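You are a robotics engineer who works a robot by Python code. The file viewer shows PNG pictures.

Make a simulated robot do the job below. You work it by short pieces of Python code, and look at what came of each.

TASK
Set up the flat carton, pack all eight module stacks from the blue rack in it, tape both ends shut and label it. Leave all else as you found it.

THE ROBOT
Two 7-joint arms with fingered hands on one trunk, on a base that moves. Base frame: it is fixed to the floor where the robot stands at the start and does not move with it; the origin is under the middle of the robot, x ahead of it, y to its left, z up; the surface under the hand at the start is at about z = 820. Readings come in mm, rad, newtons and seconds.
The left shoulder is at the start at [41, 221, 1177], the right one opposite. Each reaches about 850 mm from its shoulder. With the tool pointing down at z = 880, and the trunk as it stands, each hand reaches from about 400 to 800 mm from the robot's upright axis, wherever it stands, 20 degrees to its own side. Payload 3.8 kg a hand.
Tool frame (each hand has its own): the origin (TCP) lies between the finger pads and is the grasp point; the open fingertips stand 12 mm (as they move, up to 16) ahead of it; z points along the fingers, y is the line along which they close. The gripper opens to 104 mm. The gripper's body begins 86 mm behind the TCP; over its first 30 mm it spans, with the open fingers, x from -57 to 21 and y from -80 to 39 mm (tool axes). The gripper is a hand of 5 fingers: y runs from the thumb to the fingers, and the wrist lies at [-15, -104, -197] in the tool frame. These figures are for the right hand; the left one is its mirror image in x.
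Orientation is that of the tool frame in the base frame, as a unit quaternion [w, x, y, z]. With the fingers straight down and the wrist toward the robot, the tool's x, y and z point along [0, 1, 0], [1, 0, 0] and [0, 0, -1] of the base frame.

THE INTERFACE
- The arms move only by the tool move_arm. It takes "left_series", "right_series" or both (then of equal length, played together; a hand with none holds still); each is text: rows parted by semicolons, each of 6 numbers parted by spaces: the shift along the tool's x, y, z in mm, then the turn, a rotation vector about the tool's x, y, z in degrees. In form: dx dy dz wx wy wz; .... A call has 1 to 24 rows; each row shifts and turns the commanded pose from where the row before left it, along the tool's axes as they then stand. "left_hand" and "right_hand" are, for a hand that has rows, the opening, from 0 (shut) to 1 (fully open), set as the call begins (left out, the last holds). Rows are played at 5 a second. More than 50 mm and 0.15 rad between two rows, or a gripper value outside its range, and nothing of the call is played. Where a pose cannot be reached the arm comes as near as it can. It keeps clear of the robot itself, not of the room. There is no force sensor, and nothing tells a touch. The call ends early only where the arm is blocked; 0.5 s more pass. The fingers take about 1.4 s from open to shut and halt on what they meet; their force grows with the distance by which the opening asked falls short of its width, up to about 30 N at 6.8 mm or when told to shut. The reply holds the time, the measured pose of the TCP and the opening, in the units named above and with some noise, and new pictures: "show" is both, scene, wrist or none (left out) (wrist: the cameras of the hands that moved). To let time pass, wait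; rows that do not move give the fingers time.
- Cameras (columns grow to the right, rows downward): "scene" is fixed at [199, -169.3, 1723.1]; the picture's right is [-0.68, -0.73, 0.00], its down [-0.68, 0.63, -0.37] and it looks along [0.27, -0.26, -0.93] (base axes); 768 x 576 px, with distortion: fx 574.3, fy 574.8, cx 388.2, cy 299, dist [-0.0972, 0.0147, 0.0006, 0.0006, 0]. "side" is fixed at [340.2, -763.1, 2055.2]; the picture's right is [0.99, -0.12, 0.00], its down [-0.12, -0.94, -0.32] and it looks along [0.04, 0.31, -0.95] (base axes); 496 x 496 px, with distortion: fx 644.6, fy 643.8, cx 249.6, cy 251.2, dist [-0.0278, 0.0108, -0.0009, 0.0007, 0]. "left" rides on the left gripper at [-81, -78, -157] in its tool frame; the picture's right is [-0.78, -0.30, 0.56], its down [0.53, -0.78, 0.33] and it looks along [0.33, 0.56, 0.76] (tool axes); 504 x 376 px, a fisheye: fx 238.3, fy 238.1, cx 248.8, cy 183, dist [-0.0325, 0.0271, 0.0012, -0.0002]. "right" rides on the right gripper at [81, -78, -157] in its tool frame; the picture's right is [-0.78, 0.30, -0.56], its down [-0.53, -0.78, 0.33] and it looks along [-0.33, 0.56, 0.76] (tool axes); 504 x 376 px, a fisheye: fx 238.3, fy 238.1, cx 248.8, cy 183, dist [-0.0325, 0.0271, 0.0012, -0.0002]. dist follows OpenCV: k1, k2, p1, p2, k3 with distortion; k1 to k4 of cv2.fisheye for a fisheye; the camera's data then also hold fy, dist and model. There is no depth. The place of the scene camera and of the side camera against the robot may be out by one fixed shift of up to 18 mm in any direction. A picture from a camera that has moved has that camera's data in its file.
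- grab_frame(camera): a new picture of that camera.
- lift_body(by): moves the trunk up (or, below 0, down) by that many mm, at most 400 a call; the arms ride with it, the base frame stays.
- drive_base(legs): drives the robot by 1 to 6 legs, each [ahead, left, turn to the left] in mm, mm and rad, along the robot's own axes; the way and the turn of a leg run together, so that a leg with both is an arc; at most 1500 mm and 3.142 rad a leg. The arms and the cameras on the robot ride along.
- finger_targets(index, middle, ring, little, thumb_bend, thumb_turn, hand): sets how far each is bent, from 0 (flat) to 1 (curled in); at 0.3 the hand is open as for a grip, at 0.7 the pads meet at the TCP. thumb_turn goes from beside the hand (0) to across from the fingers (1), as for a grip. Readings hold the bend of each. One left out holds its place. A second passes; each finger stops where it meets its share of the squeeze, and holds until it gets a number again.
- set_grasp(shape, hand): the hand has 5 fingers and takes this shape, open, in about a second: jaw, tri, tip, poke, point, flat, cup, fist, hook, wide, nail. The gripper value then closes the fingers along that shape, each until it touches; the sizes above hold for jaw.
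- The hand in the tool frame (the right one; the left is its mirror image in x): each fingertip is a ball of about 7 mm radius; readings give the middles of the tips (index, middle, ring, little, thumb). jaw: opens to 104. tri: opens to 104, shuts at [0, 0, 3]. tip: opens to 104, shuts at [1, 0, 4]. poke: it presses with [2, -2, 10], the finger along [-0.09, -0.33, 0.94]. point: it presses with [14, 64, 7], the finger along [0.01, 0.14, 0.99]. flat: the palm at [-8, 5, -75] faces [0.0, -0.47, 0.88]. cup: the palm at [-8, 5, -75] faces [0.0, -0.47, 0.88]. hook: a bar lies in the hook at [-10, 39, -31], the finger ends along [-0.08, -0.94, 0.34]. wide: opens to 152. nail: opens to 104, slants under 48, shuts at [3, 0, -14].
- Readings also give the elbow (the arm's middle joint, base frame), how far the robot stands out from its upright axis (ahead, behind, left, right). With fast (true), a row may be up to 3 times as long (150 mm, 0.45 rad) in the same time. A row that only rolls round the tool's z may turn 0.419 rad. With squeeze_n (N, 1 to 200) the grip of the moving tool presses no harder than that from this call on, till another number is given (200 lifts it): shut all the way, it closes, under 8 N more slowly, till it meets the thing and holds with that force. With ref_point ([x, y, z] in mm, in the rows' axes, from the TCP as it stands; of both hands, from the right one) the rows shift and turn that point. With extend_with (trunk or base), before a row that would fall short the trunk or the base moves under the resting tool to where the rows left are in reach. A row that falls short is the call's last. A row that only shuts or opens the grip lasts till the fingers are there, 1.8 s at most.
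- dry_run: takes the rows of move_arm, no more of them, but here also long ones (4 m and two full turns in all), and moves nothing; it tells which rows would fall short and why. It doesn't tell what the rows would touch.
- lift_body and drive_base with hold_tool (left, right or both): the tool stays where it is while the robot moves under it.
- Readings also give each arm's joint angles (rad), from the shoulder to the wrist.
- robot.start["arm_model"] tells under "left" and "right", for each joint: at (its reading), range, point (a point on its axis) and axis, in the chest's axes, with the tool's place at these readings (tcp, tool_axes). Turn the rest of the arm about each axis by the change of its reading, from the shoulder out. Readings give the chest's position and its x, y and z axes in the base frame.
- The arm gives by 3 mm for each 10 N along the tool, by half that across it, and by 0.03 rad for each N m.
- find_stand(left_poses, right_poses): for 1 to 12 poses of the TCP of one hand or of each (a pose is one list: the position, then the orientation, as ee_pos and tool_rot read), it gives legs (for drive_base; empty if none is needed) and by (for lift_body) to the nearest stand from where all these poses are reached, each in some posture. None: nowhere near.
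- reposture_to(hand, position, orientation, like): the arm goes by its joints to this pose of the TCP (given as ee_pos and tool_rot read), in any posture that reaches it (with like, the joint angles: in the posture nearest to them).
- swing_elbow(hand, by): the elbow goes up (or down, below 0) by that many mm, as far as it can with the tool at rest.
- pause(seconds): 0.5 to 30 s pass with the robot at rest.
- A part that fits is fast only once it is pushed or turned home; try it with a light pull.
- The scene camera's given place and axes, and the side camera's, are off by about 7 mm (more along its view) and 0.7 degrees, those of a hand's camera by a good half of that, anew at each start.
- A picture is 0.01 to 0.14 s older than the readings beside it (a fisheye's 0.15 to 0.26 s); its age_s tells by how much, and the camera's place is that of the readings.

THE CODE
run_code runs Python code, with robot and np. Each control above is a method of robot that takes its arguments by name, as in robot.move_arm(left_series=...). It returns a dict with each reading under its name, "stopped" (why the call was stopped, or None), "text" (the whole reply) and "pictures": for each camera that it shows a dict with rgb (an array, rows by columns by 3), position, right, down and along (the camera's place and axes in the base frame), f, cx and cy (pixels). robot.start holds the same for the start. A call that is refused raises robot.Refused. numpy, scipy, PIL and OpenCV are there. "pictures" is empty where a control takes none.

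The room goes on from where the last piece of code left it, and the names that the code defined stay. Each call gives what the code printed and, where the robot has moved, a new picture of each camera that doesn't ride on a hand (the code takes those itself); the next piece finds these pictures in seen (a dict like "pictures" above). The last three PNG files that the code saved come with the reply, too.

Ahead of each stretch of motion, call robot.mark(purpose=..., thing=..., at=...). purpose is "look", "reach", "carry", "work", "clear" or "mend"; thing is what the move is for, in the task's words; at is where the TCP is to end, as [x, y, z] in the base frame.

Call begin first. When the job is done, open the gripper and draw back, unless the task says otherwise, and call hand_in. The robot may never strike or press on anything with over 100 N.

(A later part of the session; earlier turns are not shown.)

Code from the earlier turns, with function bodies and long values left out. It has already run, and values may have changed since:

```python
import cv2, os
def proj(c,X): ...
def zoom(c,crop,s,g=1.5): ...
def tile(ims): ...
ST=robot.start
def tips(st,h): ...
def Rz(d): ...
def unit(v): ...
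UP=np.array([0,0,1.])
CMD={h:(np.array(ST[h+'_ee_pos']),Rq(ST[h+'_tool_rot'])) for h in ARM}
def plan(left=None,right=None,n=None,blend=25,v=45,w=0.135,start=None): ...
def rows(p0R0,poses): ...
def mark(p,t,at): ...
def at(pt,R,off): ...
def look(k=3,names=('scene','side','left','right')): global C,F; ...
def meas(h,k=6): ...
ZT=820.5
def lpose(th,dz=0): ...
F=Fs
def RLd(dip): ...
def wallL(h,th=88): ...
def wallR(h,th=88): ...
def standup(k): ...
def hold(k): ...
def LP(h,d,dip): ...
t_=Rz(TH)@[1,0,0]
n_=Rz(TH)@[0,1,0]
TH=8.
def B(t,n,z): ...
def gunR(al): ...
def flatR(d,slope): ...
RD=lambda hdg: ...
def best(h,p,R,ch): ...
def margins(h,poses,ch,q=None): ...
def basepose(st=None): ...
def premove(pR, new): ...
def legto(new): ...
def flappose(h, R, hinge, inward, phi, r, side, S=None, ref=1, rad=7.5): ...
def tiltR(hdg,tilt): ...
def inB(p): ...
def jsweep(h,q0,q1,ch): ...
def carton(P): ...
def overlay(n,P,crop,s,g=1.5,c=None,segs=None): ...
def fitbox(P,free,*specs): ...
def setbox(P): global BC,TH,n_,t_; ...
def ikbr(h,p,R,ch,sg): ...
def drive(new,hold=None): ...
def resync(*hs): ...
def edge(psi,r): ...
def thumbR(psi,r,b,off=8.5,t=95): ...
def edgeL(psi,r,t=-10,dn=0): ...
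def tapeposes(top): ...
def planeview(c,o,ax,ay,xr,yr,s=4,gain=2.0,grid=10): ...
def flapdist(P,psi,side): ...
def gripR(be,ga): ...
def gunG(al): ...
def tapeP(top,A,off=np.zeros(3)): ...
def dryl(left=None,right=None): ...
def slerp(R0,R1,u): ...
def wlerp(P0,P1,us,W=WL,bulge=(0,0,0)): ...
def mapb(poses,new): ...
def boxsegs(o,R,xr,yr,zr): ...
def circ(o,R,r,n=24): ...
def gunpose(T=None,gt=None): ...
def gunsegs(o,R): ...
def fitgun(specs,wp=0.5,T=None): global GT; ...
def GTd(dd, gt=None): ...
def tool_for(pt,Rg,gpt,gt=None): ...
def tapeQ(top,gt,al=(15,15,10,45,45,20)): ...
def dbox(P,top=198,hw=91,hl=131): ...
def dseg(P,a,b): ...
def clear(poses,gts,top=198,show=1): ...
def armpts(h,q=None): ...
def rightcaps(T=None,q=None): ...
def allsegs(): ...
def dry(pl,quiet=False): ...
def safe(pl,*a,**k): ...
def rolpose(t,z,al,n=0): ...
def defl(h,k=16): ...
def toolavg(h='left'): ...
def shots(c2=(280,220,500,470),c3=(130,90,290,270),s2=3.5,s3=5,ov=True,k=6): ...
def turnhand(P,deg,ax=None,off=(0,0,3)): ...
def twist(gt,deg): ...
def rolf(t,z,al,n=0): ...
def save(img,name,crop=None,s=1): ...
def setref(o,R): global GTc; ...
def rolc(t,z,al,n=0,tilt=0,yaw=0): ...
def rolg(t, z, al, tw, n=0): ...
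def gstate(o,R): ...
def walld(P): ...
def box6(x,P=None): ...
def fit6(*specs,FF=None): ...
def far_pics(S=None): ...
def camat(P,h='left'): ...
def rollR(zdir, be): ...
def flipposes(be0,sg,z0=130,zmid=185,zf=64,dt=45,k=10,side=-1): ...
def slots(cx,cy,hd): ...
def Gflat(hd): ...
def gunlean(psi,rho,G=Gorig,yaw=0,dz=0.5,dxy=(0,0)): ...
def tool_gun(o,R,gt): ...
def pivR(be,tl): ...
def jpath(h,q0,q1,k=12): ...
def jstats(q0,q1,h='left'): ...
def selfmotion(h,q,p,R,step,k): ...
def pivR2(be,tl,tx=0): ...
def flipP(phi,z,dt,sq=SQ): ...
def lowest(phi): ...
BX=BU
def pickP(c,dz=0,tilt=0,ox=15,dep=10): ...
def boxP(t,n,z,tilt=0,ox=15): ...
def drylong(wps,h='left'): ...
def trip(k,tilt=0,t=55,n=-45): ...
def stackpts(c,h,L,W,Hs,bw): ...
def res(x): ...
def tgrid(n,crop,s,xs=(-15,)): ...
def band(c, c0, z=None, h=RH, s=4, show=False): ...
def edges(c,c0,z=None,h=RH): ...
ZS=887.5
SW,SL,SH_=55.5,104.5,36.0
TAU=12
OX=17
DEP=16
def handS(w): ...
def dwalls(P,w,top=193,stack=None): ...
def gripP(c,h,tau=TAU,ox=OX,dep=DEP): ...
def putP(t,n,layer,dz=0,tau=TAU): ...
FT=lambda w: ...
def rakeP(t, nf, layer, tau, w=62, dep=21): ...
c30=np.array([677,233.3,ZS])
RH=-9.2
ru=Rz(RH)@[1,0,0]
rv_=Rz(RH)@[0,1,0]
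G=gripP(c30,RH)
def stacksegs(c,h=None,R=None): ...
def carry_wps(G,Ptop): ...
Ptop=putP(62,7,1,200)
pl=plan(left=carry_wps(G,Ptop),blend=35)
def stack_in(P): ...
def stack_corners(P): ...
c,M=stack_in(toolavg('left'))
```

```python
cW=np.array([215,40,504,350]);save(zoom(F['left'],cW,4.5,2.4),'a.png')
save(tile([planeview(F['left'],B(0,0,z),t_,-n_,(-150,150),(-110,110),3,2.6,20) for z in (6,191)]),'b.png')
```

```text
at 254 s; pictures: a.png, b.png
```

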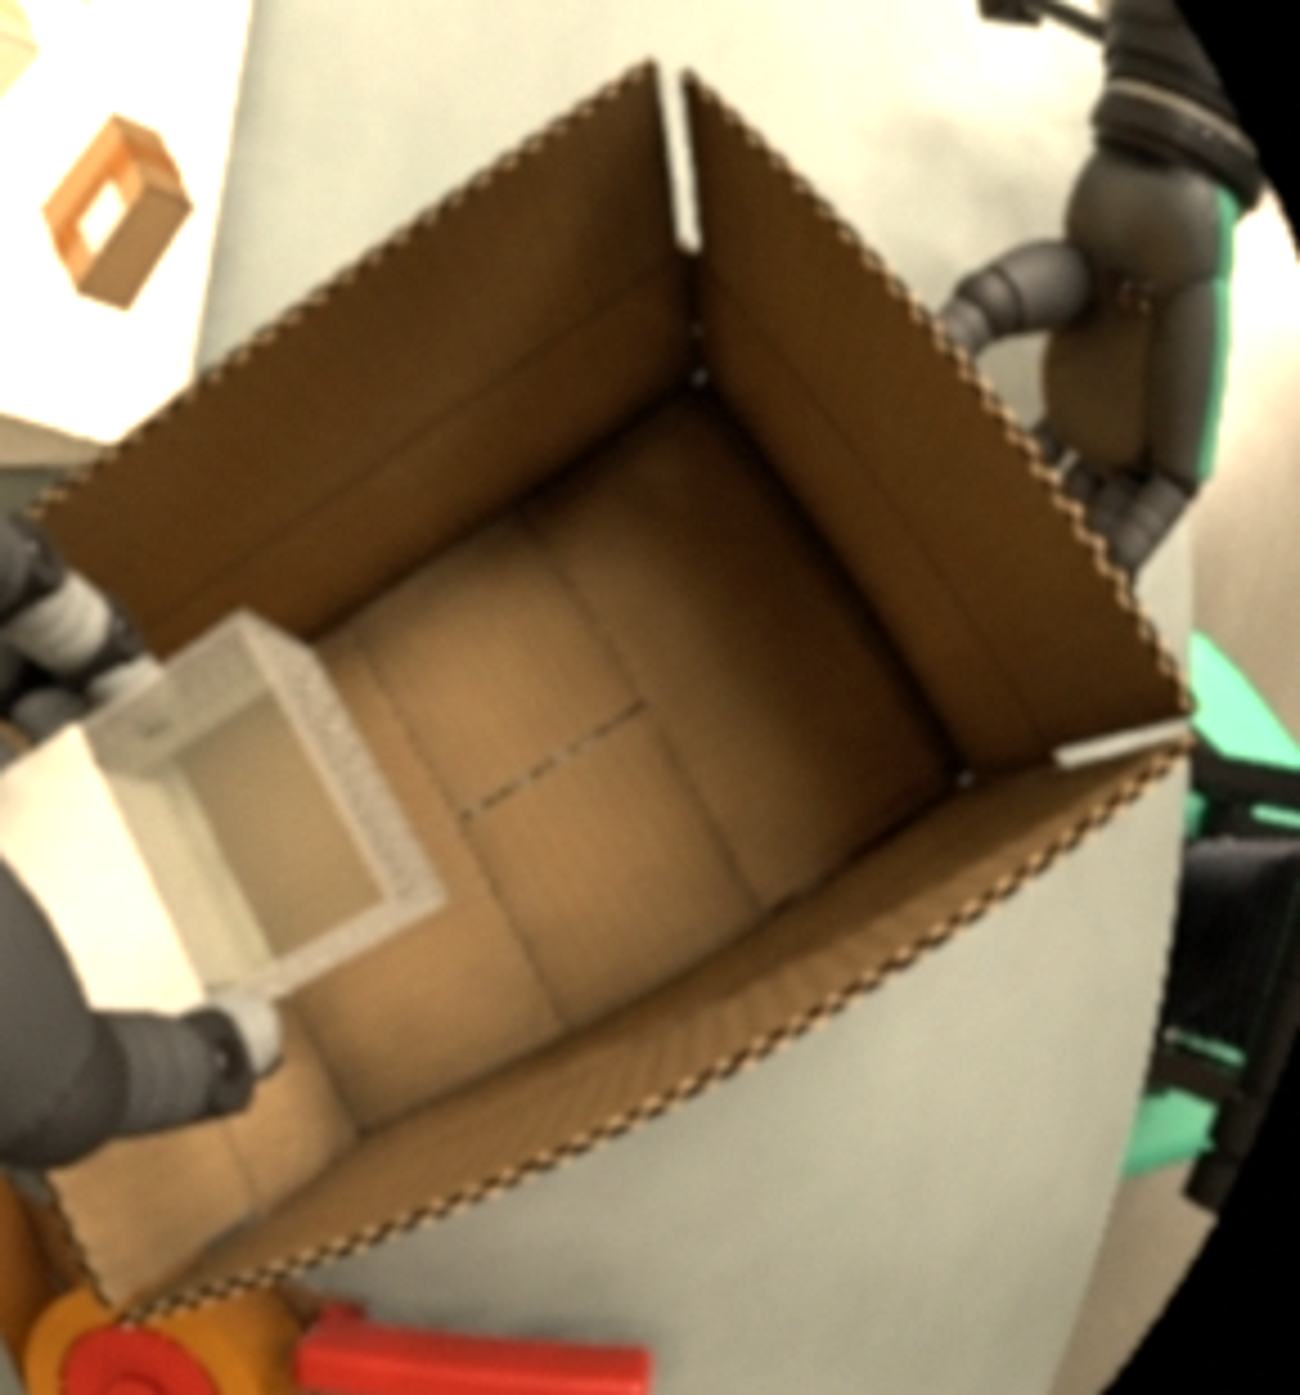

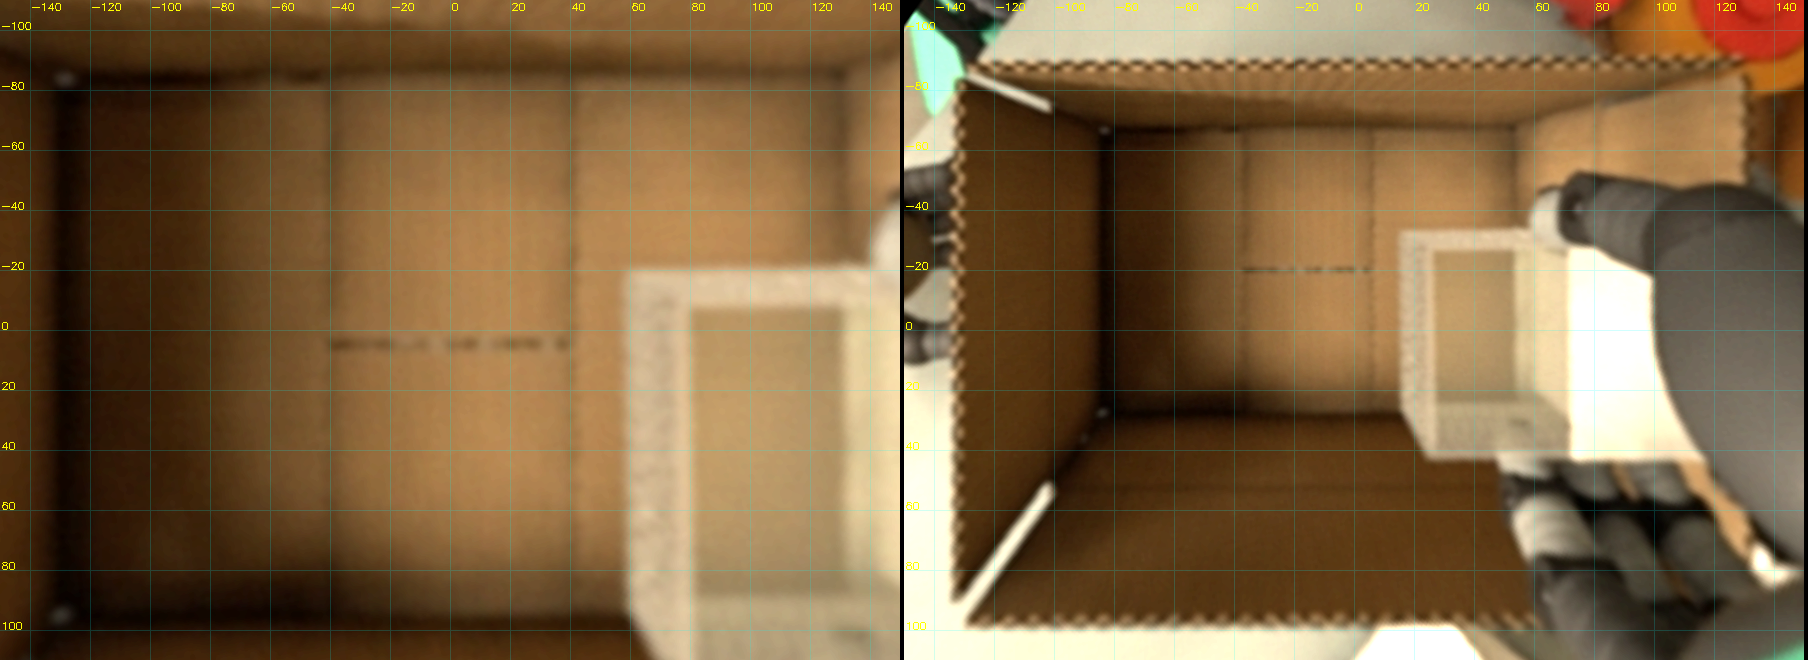

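```python
pR,RR,_=meas('right',8)
pts=[pR+RR@np.array(x) for x in ST['right_fingertips']]+[pR+RR@[-15,-104,-197],pR+RR@[81,-78,-157],pR+RR@[-15,-71,-153],pR+RR@[-15,-48,-122]]
def dots(n,crop,s,pts,g=2.0,c=None):
    c=c or F[n];im=zoom(c,crop,s,g).copy()
    for uv in (proj(c,np.array(pts))-crop[:2]+.5)*s-.5: cv2.drawMarker(im,tuple(int(round(x)) for x in uv),(0,255,255),cv2.MARKER_CROSS,12,1)
    return im
save(tile([dots('left',np.array([410,10,504,190]),6,pts),dots('scene',np.array([380,320,620,470]),4.5,pts)]),'a.png')
save(tile([planeview(F['right'],B(-131.5,0,0),-n_,-UP,(-110,110),(-205,10),4,1.6,20),planeview(F['scene'],B(0,0,6),t_,-n_,(-150,150),(-110,110),3,2.6,20)]),'b.png')
save(tile([planeview(F['side'],B(0,0,6),t_,-n_,(-150,150),(-110,110),3,2.6,20),planeview(F['side'],B(0,0,191),t_,-n_,(-150,150),(-110,110),3,2.6,20)]),'c.png')
```

```text
at 254 s; pictures: a.png, b.png, c.png
```

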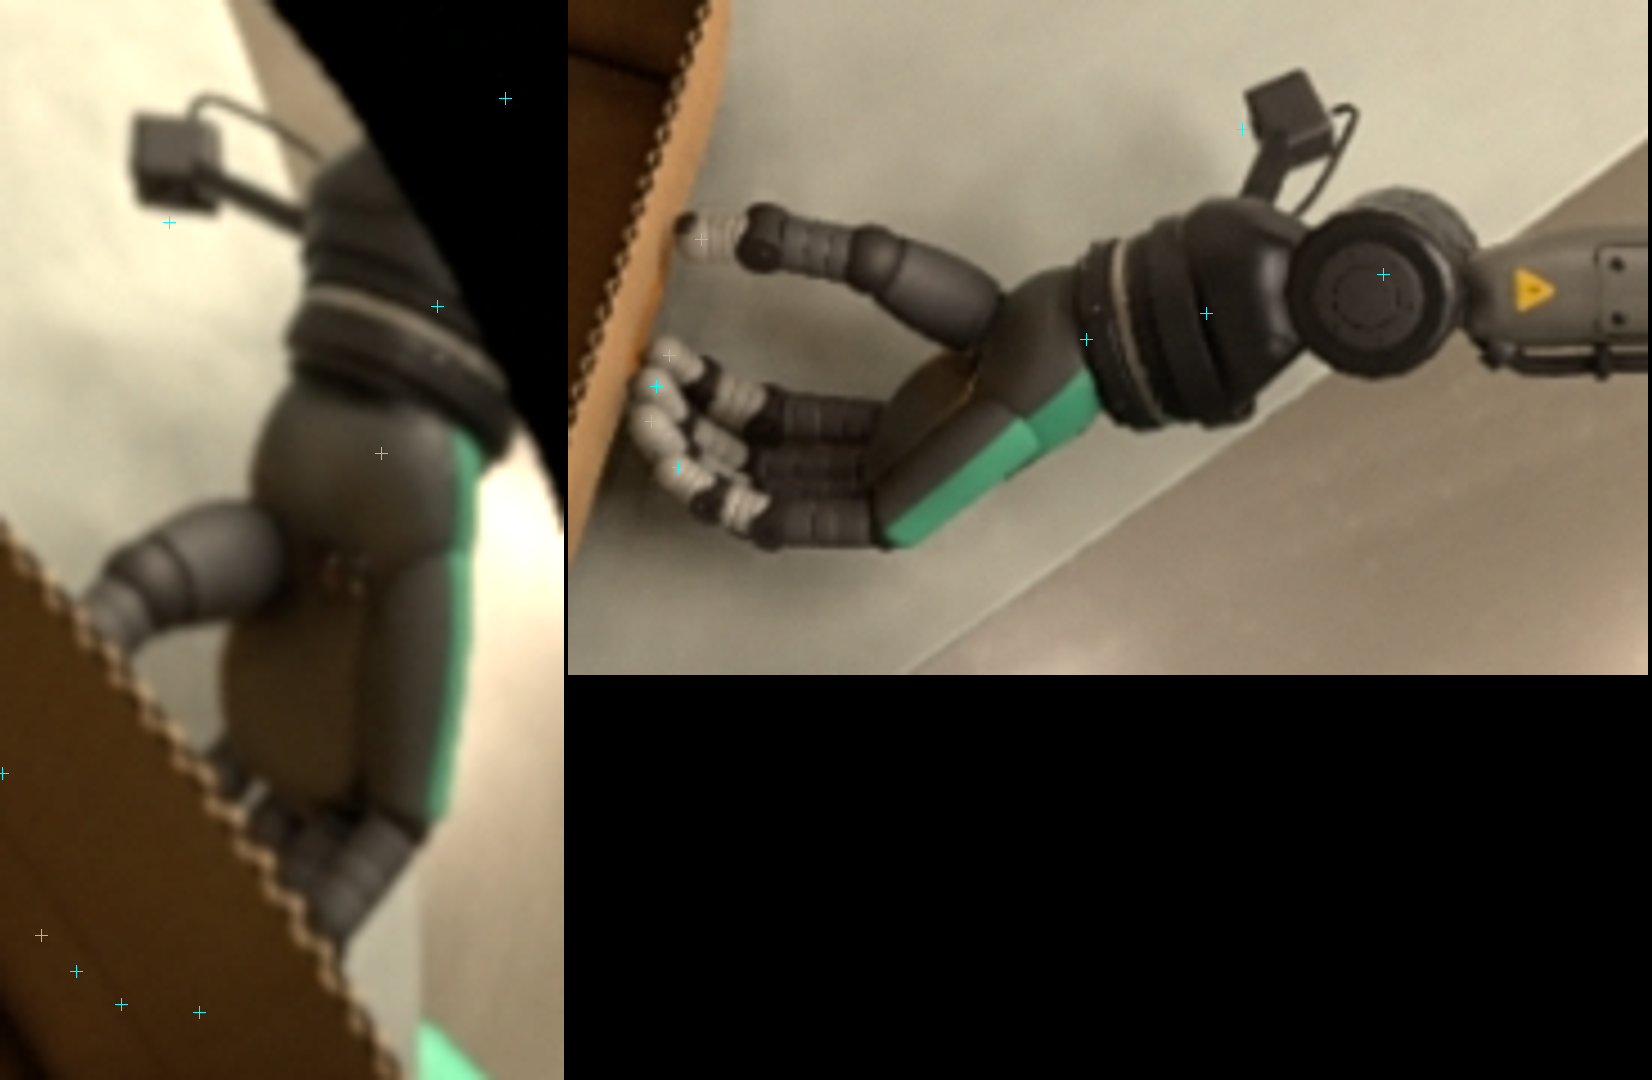

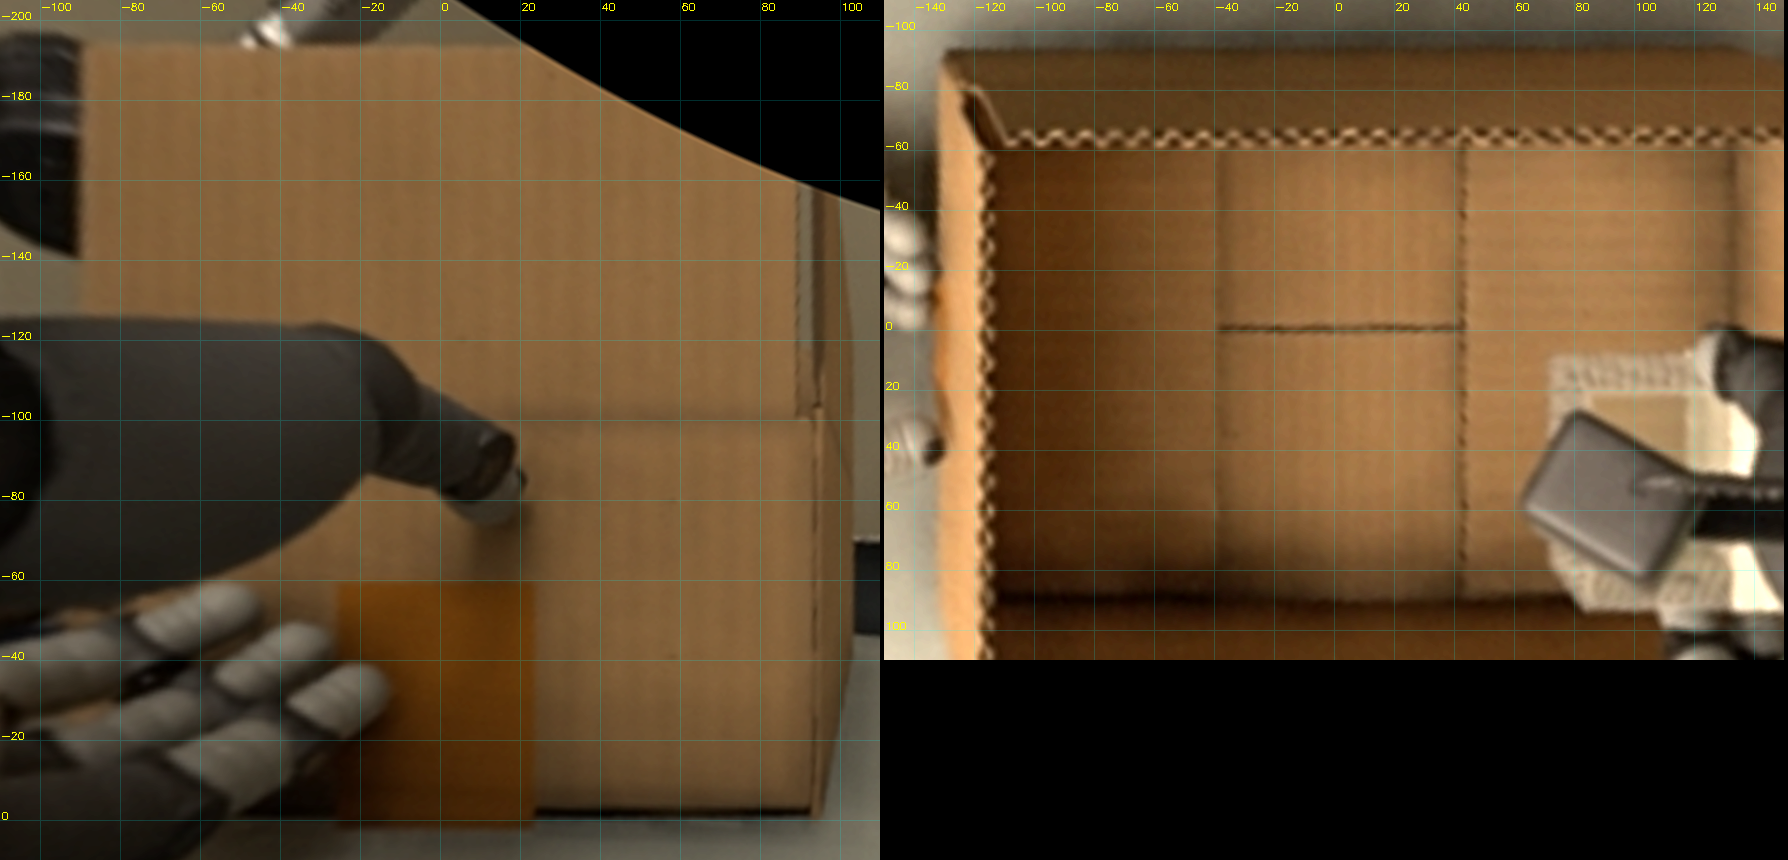

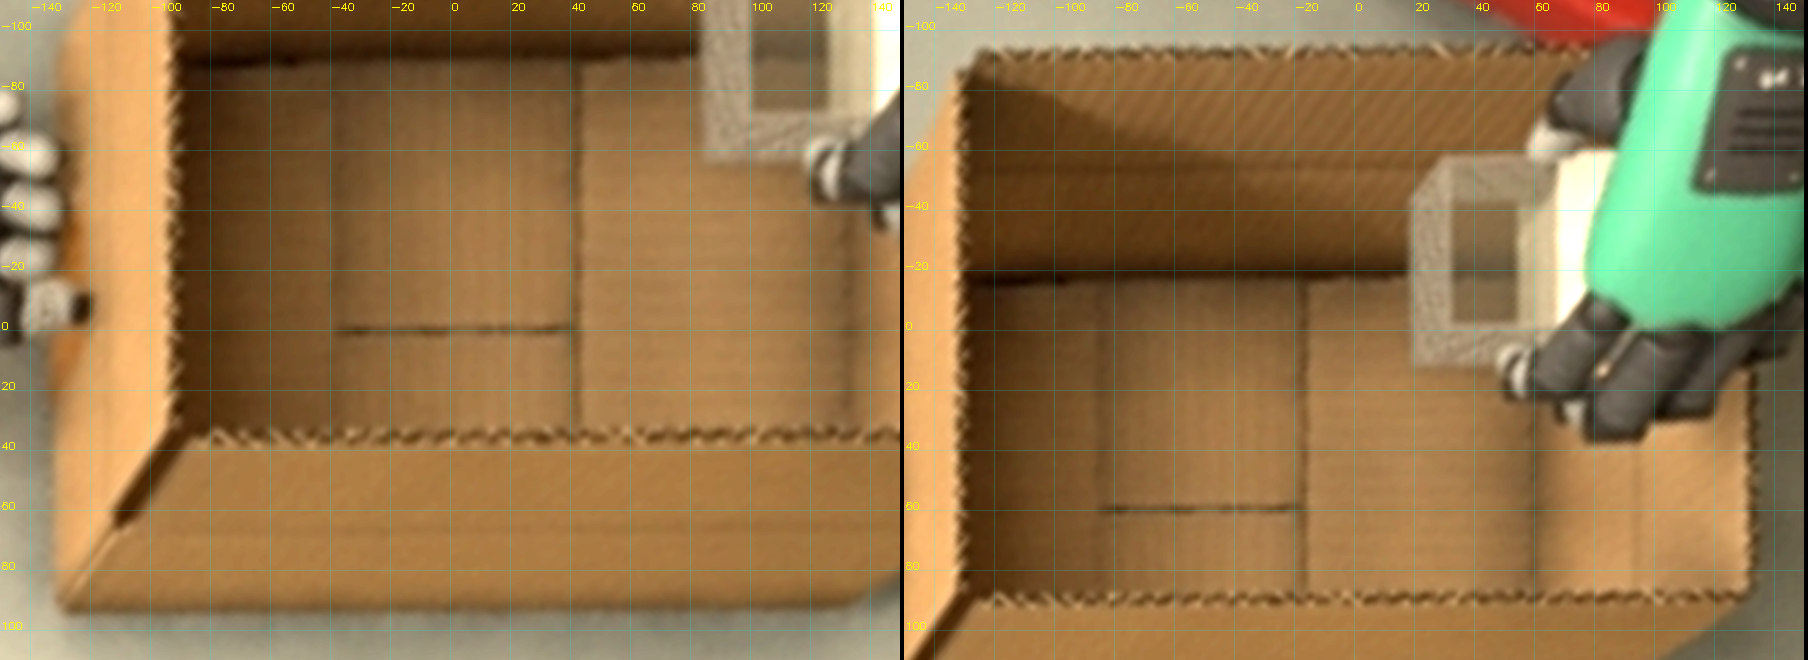

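```python
Pm=meas('left',10)[:2];c,M=stack_in(Pm);print(inB(c))
save(tile([planeview(F[n],B(0,0,inB(c)[2]),t_,-n_,(-10,130),(-55,45),5,2.2,10) for n in('side','scene','left')]),'a.png')
```

```text
[ 62.7   7.5 242.4]
at 254 s; pictures: a.png
```

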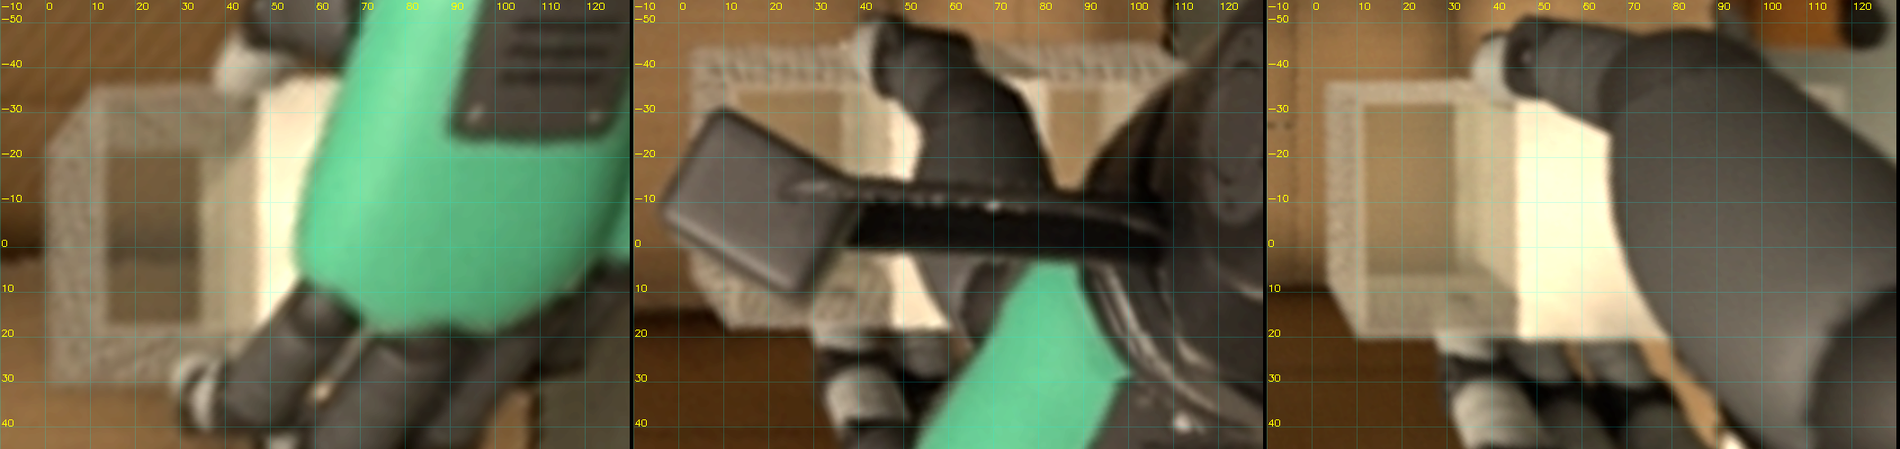

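```python
SW=54.0;NOFF=-1.7
def putP(t,n,layer,dz=0,tau=TAU): return gripP(B(t,n+NOFF,6+SH_*layer+dz),TH-90,tau)
def descend(t,n,layer,ntop=None):
    a=plan(left=[putP(t,n if ntop is None else ntop,layer,60),putP(t,n,layer,9)])['left']
    return a+[putP(t,n,layer,2),putP(t,n,layer,-0.7)]
safe({'left':descend(62,7,1)})
defl('left');look(3);print(ST['left_fingertips'])
c,M=stack_in(toolavg('left'));print(inB(c))
save(tile([overlay('left',None,np.array([0,0,504,376]),2.2,2.2,segs=stacksegs(c,R=M)),overlay('side',BX,np.array([160,40,380,290]),3.4,1.6)]),'b.png')
save(zoom(F['scene'],np.array([100,200,450,470]),4,1.8),'a.png')
```

```text
left tcp [ 489.8 -212.4  853.4] err [ 0.1 -0.5  4.2] rot [-0.4 -0.3  0. ] w 47.5 q [1.05, 0.62, -1.08, 1.67, 1.0, -1.26, 0.19]
left give mm(t,n,z) [ 0.1 -3.1  3.9] deg about(t,n,z) [-0.5 -0.1  0. ]
[[-7.2, 30.1, 4.2], [10.9, 31.8, 4.5], [27.0, 31.7, -0.6], [42.8, 29.5, -13.5], [-0.6, -33.9, 2.9]]
[62.1  2.3 45.2]
at 257 s; pictures: scene, side, b.png, a.png
```

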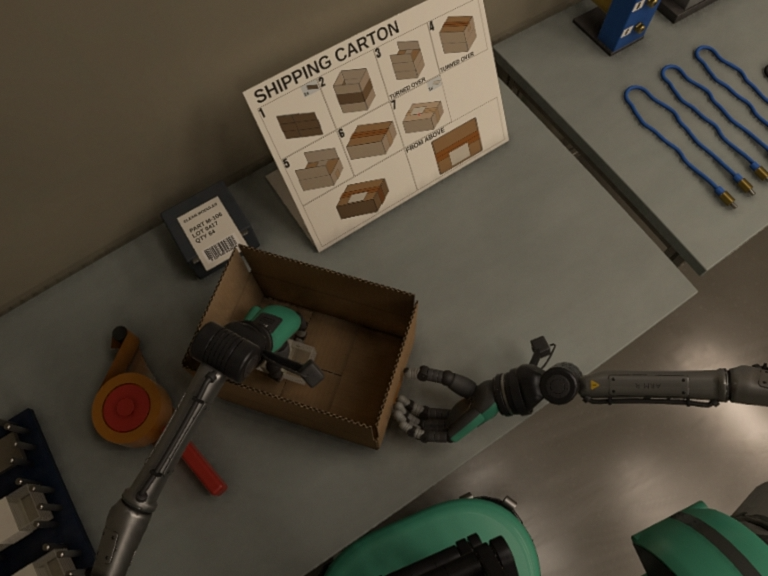

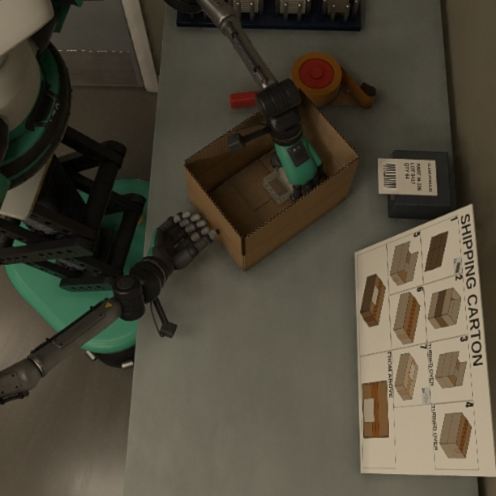

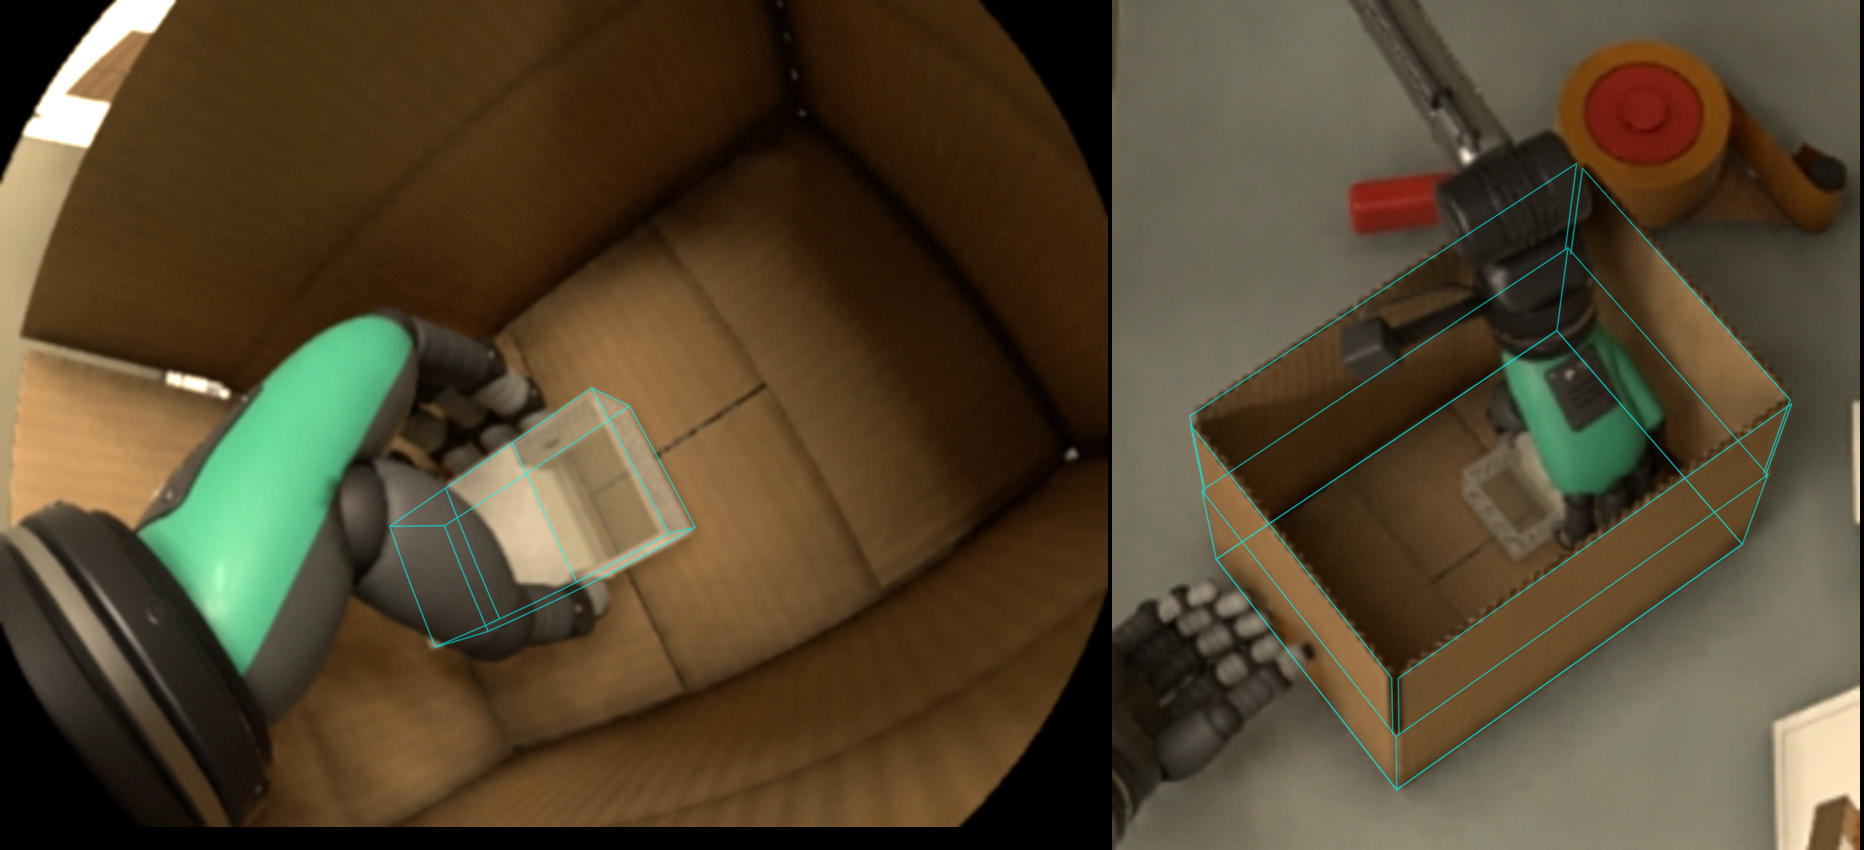

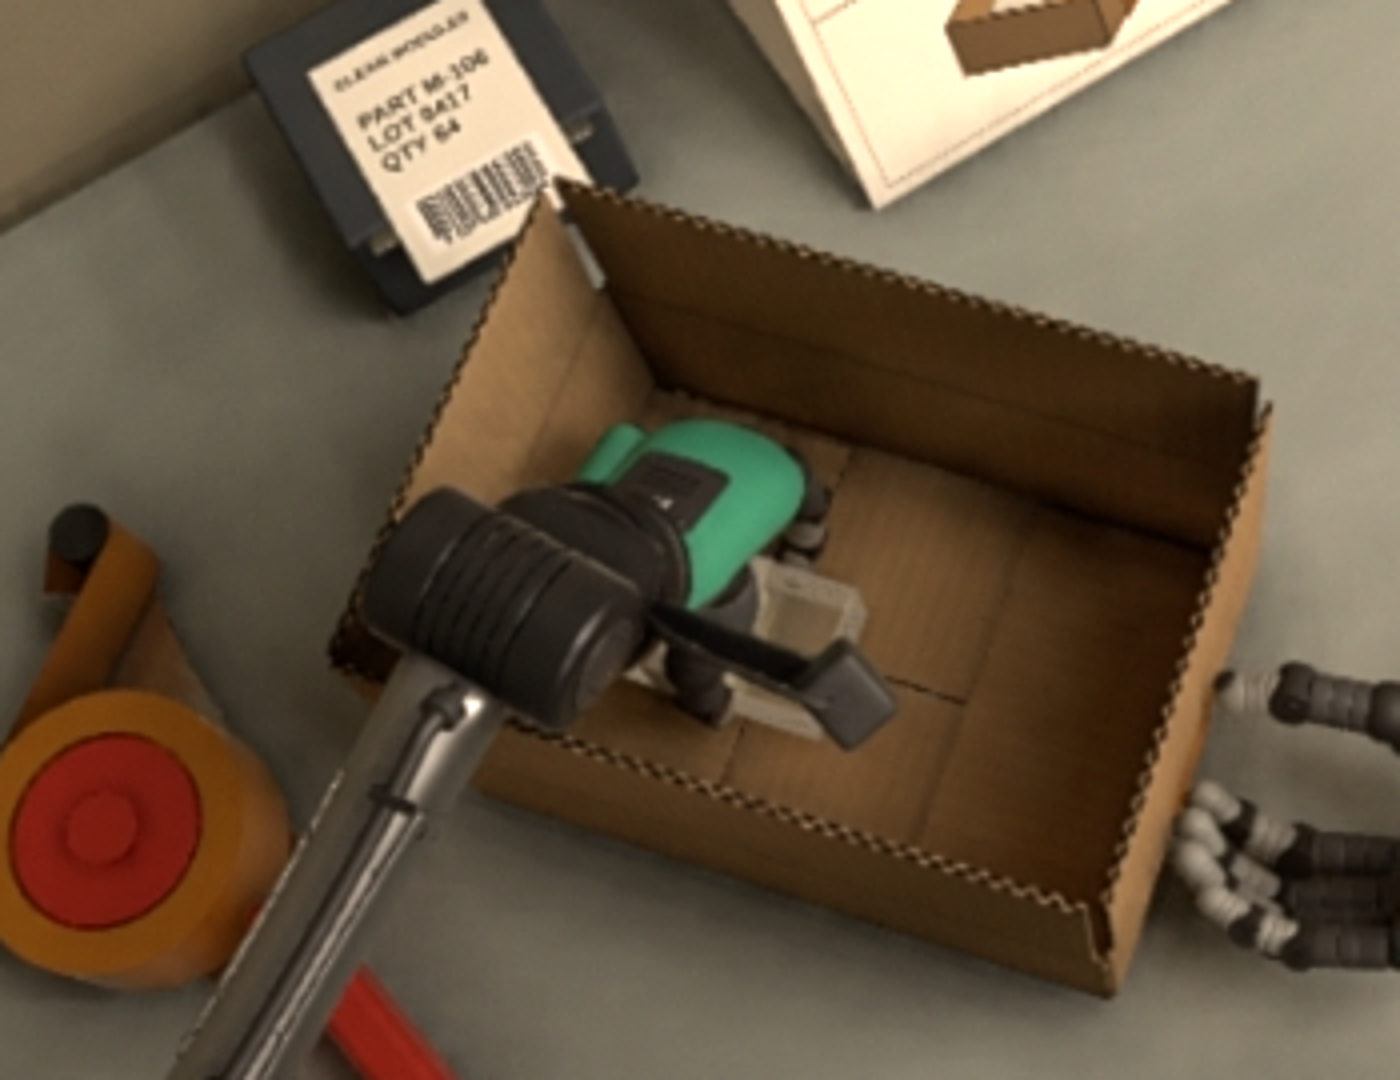

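```python
FLOOR=8.7
def putP(t,n,layer,dz=0,tau=TAU): return gripP(B(t,n+NOFF,FLOOR+SH_*layer+dz),TH-90,tau)
WR=60
def rakeP(t,nf,layer,tau,dep=20,ox=2.5):   # nf: true n of the fingertip centres
    R=tiltR(TH-90,tau);return at(B(t+11-ox,nf+NOFF,FLOOR+SH_*layer-dep),R,FT(WR))
def rake(t,n,layer,nend=27,dep=20):
    n0=n-37*np.cos(np.radians(TAU))
    return [rakeP(t,n0,layer,18,dep+2,11),rakeP(t,n0+2,layer,25.5,dep,2.5),rakeP(t,n0+(nend-n0)*.25,layer,33,dep),rakeP(t,n0+(nend-n0)*.58,layer,40,dep),rakeP(t,n0+(nend-n0)*.88,layer,45,dep),rakeP(t,nend,layer,47,dep),rakeP(t,nend,layer,47,dep)]
def dw(P,w=WR): d=dwalls(P,w);k=min(d,key=lambda k:d[k][0]);return k[0]+'%.0f'%d[k][0]
def out_after_rake(t,layer,last):
    top=(B(t+10,15,262),tiltR(TH-80,18))
    return plan(left=[rakeP(t,8,layer,44,-22),rakeP(t,-12,layer,30,-(165-36*layer)),top],start={'left':last},w=0.14)['left']
rk=rake(62,5,1);ot=out_after_rake(62,1,rk[-1])
seq=[CMD['left']]+rk+ot
print([dw(P) for P in seq]);print([round(inB(P[0]+P[1]@[0,-37,3])[2]) for P in seq]);print(ST['left_elbow'])
print(rows(CMD['left'],seq))
```

```text
['l11', 'f19', 'f11', 'f11', 'f11', 'f11', 'l6', 'l6', 'f11', 'f11', 'f11', 'f16', 'f23', 'f43', 'f55']
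[33, 46, 57, 65, 73, 77, 79, 79, 99, 134, 168, 203, 233, 259, 271]
[341.0, 149.4, 1038.9]
0.000 0.000 0.000 0.000 0.000 0.000; 6.000 1.466 -9.246 6.000 -0.000 -0.000; 8.500 -1.747 -6.084 7.500 0.000 0.000; -0.000 -10.552 0.602 7.500 -0.000 0.000; 0.000 -15.403 5.976 7.000 0.000 -0.000; -0.000 -12.927 8.010 5.000 -0.000 0.000; 0.000 -4.793 3.649 2.000 0.000 0.000; 0.000 0.000 0.000 0.000 0.000 0.000; 0.000 -9.177 -20.785 -1.541 0.000 0.000; -0.000 -18.457 -33.001 -3.806 -0.000 -0.000; 0.000 -20.844 -31.612 -5.174 -0.000 -0.000; 0.442 -18.355 -33.113 -5.333 -0.162 -0.315; 4.231 -15.656 -30.007 -5.609 -1.422 -3.069; 5.473 -11.496 -26.483 -5.176 -1.762 -3.958; 2.402 -3.905 -12.403 -2.329 -0.793 -1.781
at 257 s; pictures: none, as the robot has not moved
```

```python
mark('work','module stack',rk[-1][0])
safe({'left':[CMD['left']]+rk+ot},lh=WR/104)
SC={(i,j):np.array([675,233.6,ZS])+ru*104.1*(i-3)+rv_*146*j for i in range(4) for j in range(2)}
look(3)
def boxview(z,name='a.png',cams=('left','scene','side')): save(tile([planeview(F[n],B(0,0,z),t_,-n_,(-145,145),(-105,105),2.15,2.4,20) for n in cams]),name)
boxview(44.7)
```

```text
left tcp [ 508.7 -188.8 1085.3] err [0.6 0.8 2.8] rot [-0.1 -0.3  0.3] w 60.4 q [1.48, 0.53, -0.92, 1.56, 1.23, -1.8, 0.34]
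at 261 s; pictures: scene, side, a.png
```

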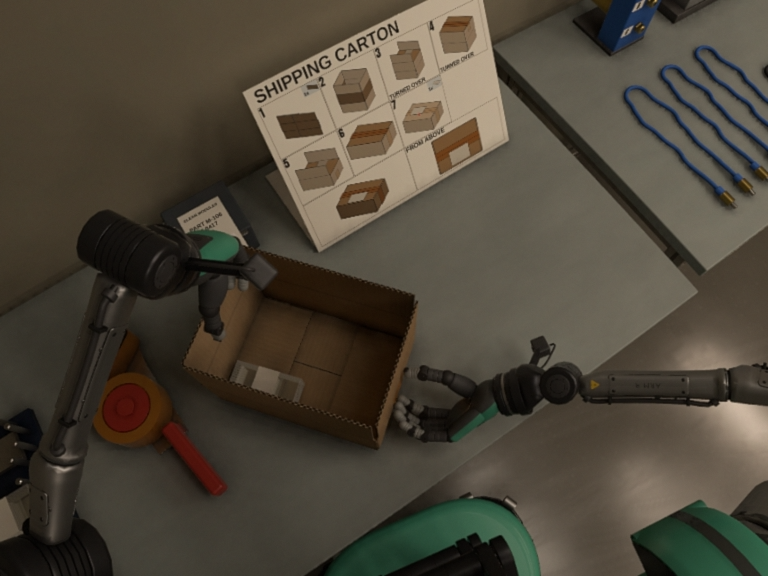

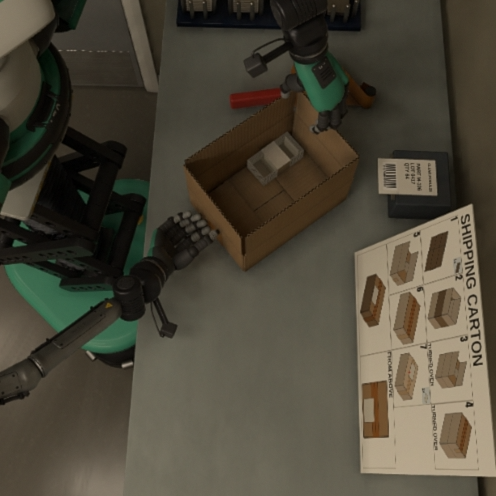

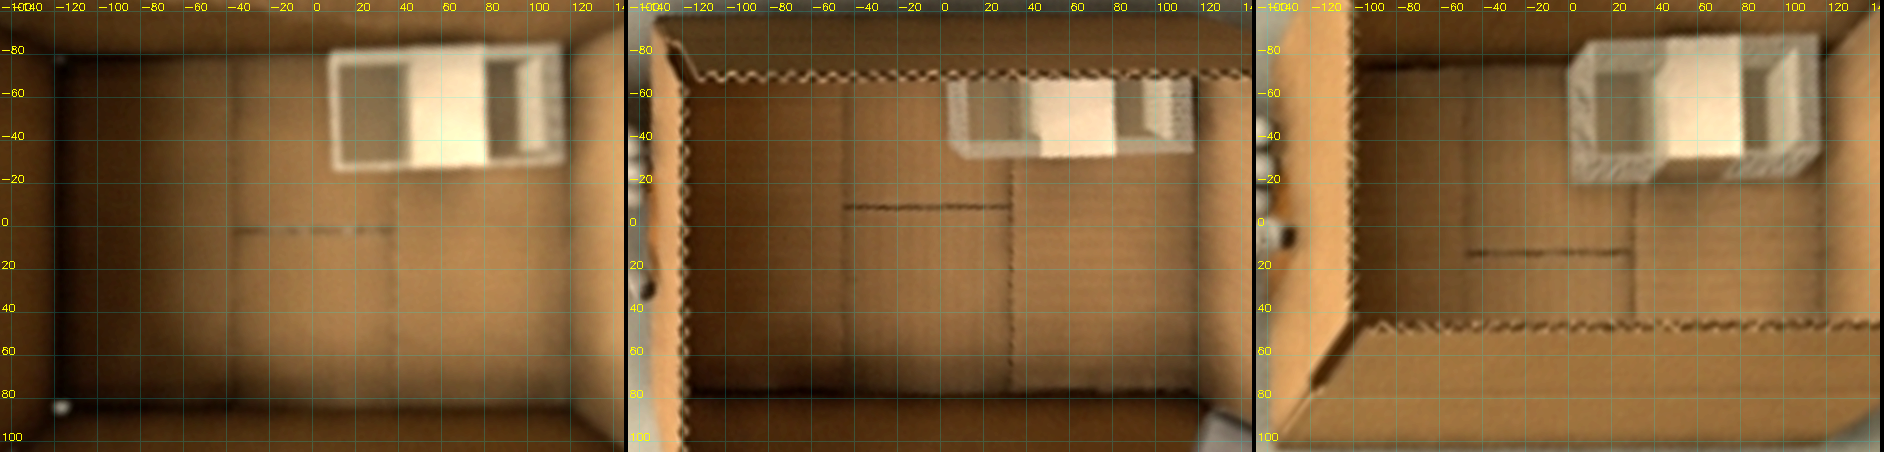

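```python
def reach(k,tau=TAU,stop=0):
    G=gripP(SC[k],RH,tau);p,R=CMD['left'];e=inB(p)
    mid=(B(e[0]+(inB(G[0])[0]-e[0])*0.35,170,240),slerp(R,G[1],0.3))
    hv=(G[0]+UP*max(stop,70),G[1])
    pl=plan(left=[mid,hv]+([] if stop else [(G[0]+UP*8,G[1])]),blend=30)
    if not stop: pl['left'].append(G)
    print('clear of carton %.0f'%min(dbox(P[0]+handS(77)[:,:3]@P[1].T,194)-12 for P in pl['left']),'rows',len(pl['left']))
    mark('reach','module stack',G[0]);safe(pl,lh=0.74);return G
def pregrip(k):
    look(3,('left',));defl('left',8)
    save(overlay('left',None,np.array([140,100,350,330]),4,1.8,segs=stacksegs(SC[k],RH)),'a.png')
G=reach((2,0));pregrip((2,0))
```

```text
clear of carton 26 rows 14
left tcp [570.4 232.5 875.1] err [ 0.2 -0.8  0.2] rot [-0.3  0.2 -0.1] w 77.1 q [0.71, 1.63, -0.89, 1.66, 1.47, -0.86, 0.3]
left give mm(t,n,z) [-0.8 -0.2  0. ] deg about(t,n,z) [-0.1  0.2 -0.1]
at 264 s; pictures: scene, side, a.png
```

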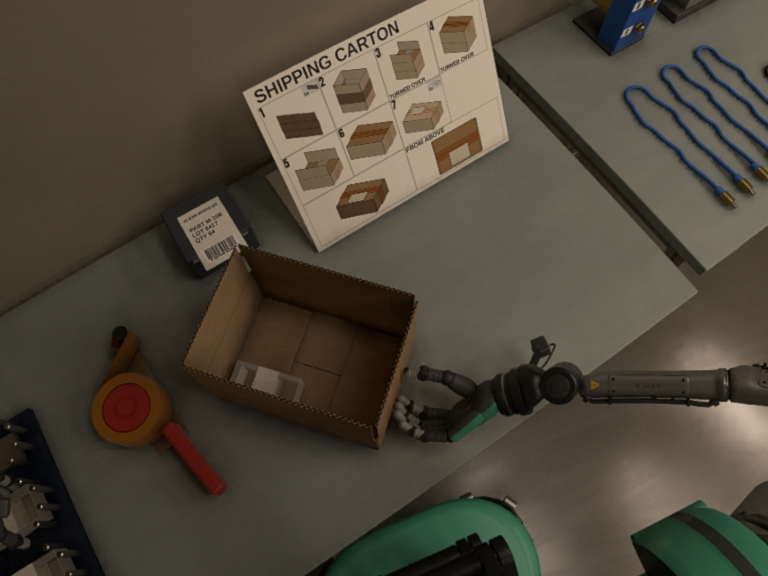

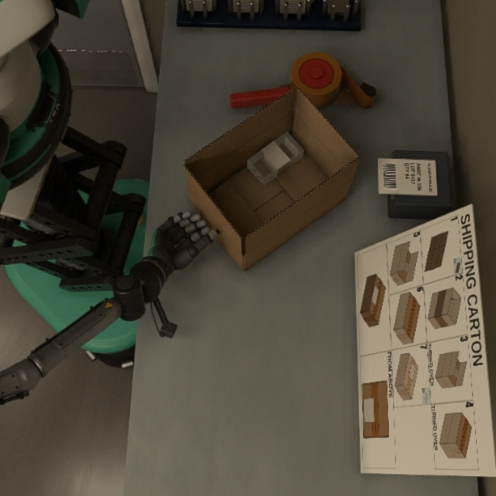

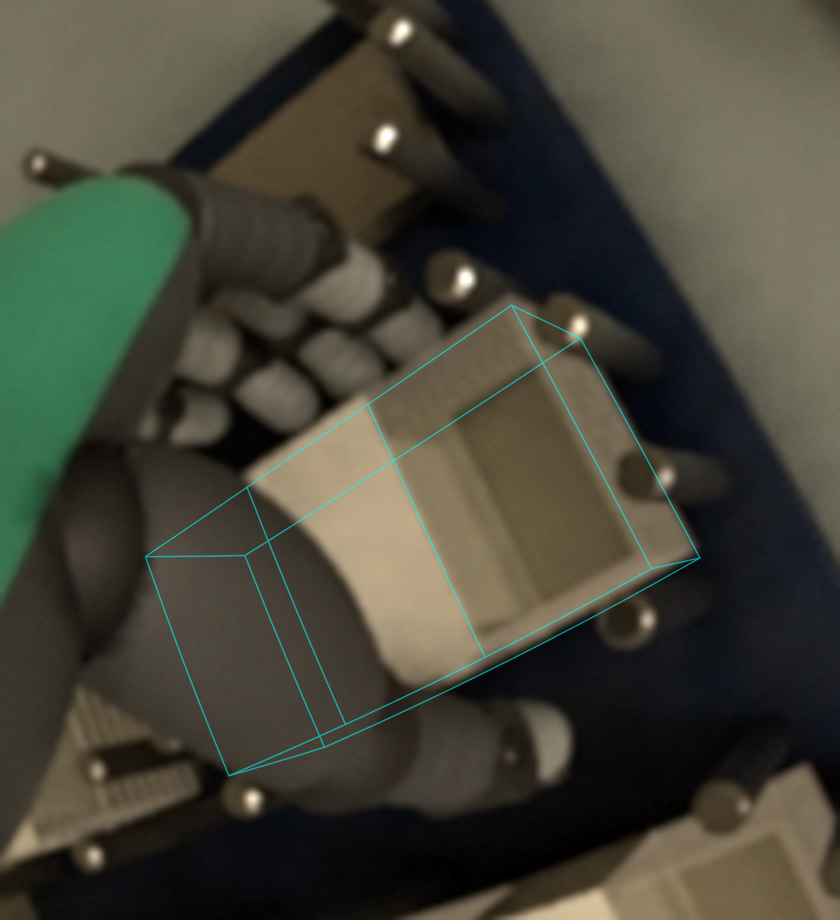

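```python
def put_plan(G,t,n,layer,tau=TAU,ntop=None):
    ntop=n if ntop is None else ntop
    Ptop=putP(t,ntop,1,203,tau)
    w=carry_wps(G,Ptop)+[putP(t,n,layer,55,tau),putP(t,n,layer,8,tau)]
    pl=plan(left=w,blend=30,start={'left':(G[0]+UP*10,G[1])})['left']
    return [G,(G[0]+UP*10,G[1])]+pl+[putP(t,n,layer,1.5,tau),putP(t,n,layer,-0.8,tau)]
def stack_in(P,tau=TAU): 
    R0=tiltR(0,tau);M=P[1]@R0.T;c=P[0]+P[1][:,2]*3.5+P[1][:,0]*OX+M@(UP*DEP);return c,M
def stack_wall(P,tau=TAU):
    c,M=stack_in(P,tau);X=np.array([inB(c+M@[a*SW/2,b*SL/2,-z*SH_]) for a in np.linspace(-1,1,7) for b in np.linspace(-1,1,11) for z in(0,1)]);o=1e9
    for ax,sg in((0,1),(0,-1),(1,1),(1,-1)):
        half=(132.5,91.5);d=np.c_[np.maximum(abs(X[:,ax]-sg*half[ax])-1.5,0),np.maximum(abs(X[:,1-ax])-half[1-ax],0),np.maximum(X[:,2]-196,0)];o=min(o,np.linalg.norm(d,axis=1).min())
    return o
def finer(seq,k=3): return [(a[0]+(b[0]-a[0])*u,slerp(a[1],b[1],u)) for a,b in zip(seq,seq[1:]) for u in np.arange(1,k+1)/k]
def put(G,t,n,layer,tau=TAU,ntop=None,run=True):
    seq=put_plan(G,t,n,layer,tau,ntop);fs=finer(seq)
    a=min(stack_wall(P,tau) for P in fs);b=min(min(v[0] for v in dwalls(P,52).values()) for P in fs)
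    print('rows',len(seq),'stack to walls %.0f hand to walls %.0f'%(a,b))
    if a<7 or b<2.5: print([round(stack_wall(P,tau)) for P in seq],[dw(P,52) for P in seq]);raise RuntimeError('too close')
    if not run: return seq
    mark('carry','module stack',seq[-1][0]);safe({'left':seq},lh=0.3,squeeze_n=16);defl('left',10);look(3);print(ST['left_fingertips'])
    c,M=stack_in(toolavg('left'),tau);print('stack top at',inB(c))
    save(tile([overlay('left',None,np.array([0,0,504,376]),2.2,2.2,segs=stacksegs(c,R=M)),overlay('side',BX,np.array([160,40,380,290]),3.4,1.6)]),'b.png')
put(G,-62,6,1)
```

```text
rows 23 stack to walls 17 hand to walls 8
left tcp [ 383.  -272.9  855.6] err [1.1 0.3 3.8] rot [-0.2 -0.2 -0.1] w 48.7 q [1.09, 0.51, -1.25, 1.87, 0.86, -1.34, 0.54]
left give mm(t,n,z) [0.6 1.2 1.5] deg about(t,n,z) [-0.2 -0.   0. ]
[[-5.8, 31.2, 3.8], [11.5, 32.1, 4.1], [27.1, 31.2, 0.2], [42.4, 29.0, -12.0], [1.7, -34.3, 2.4]]
stack top at [-61.5   5.6  45.4]
at 270 s; pictures: scene, side, b.png
```

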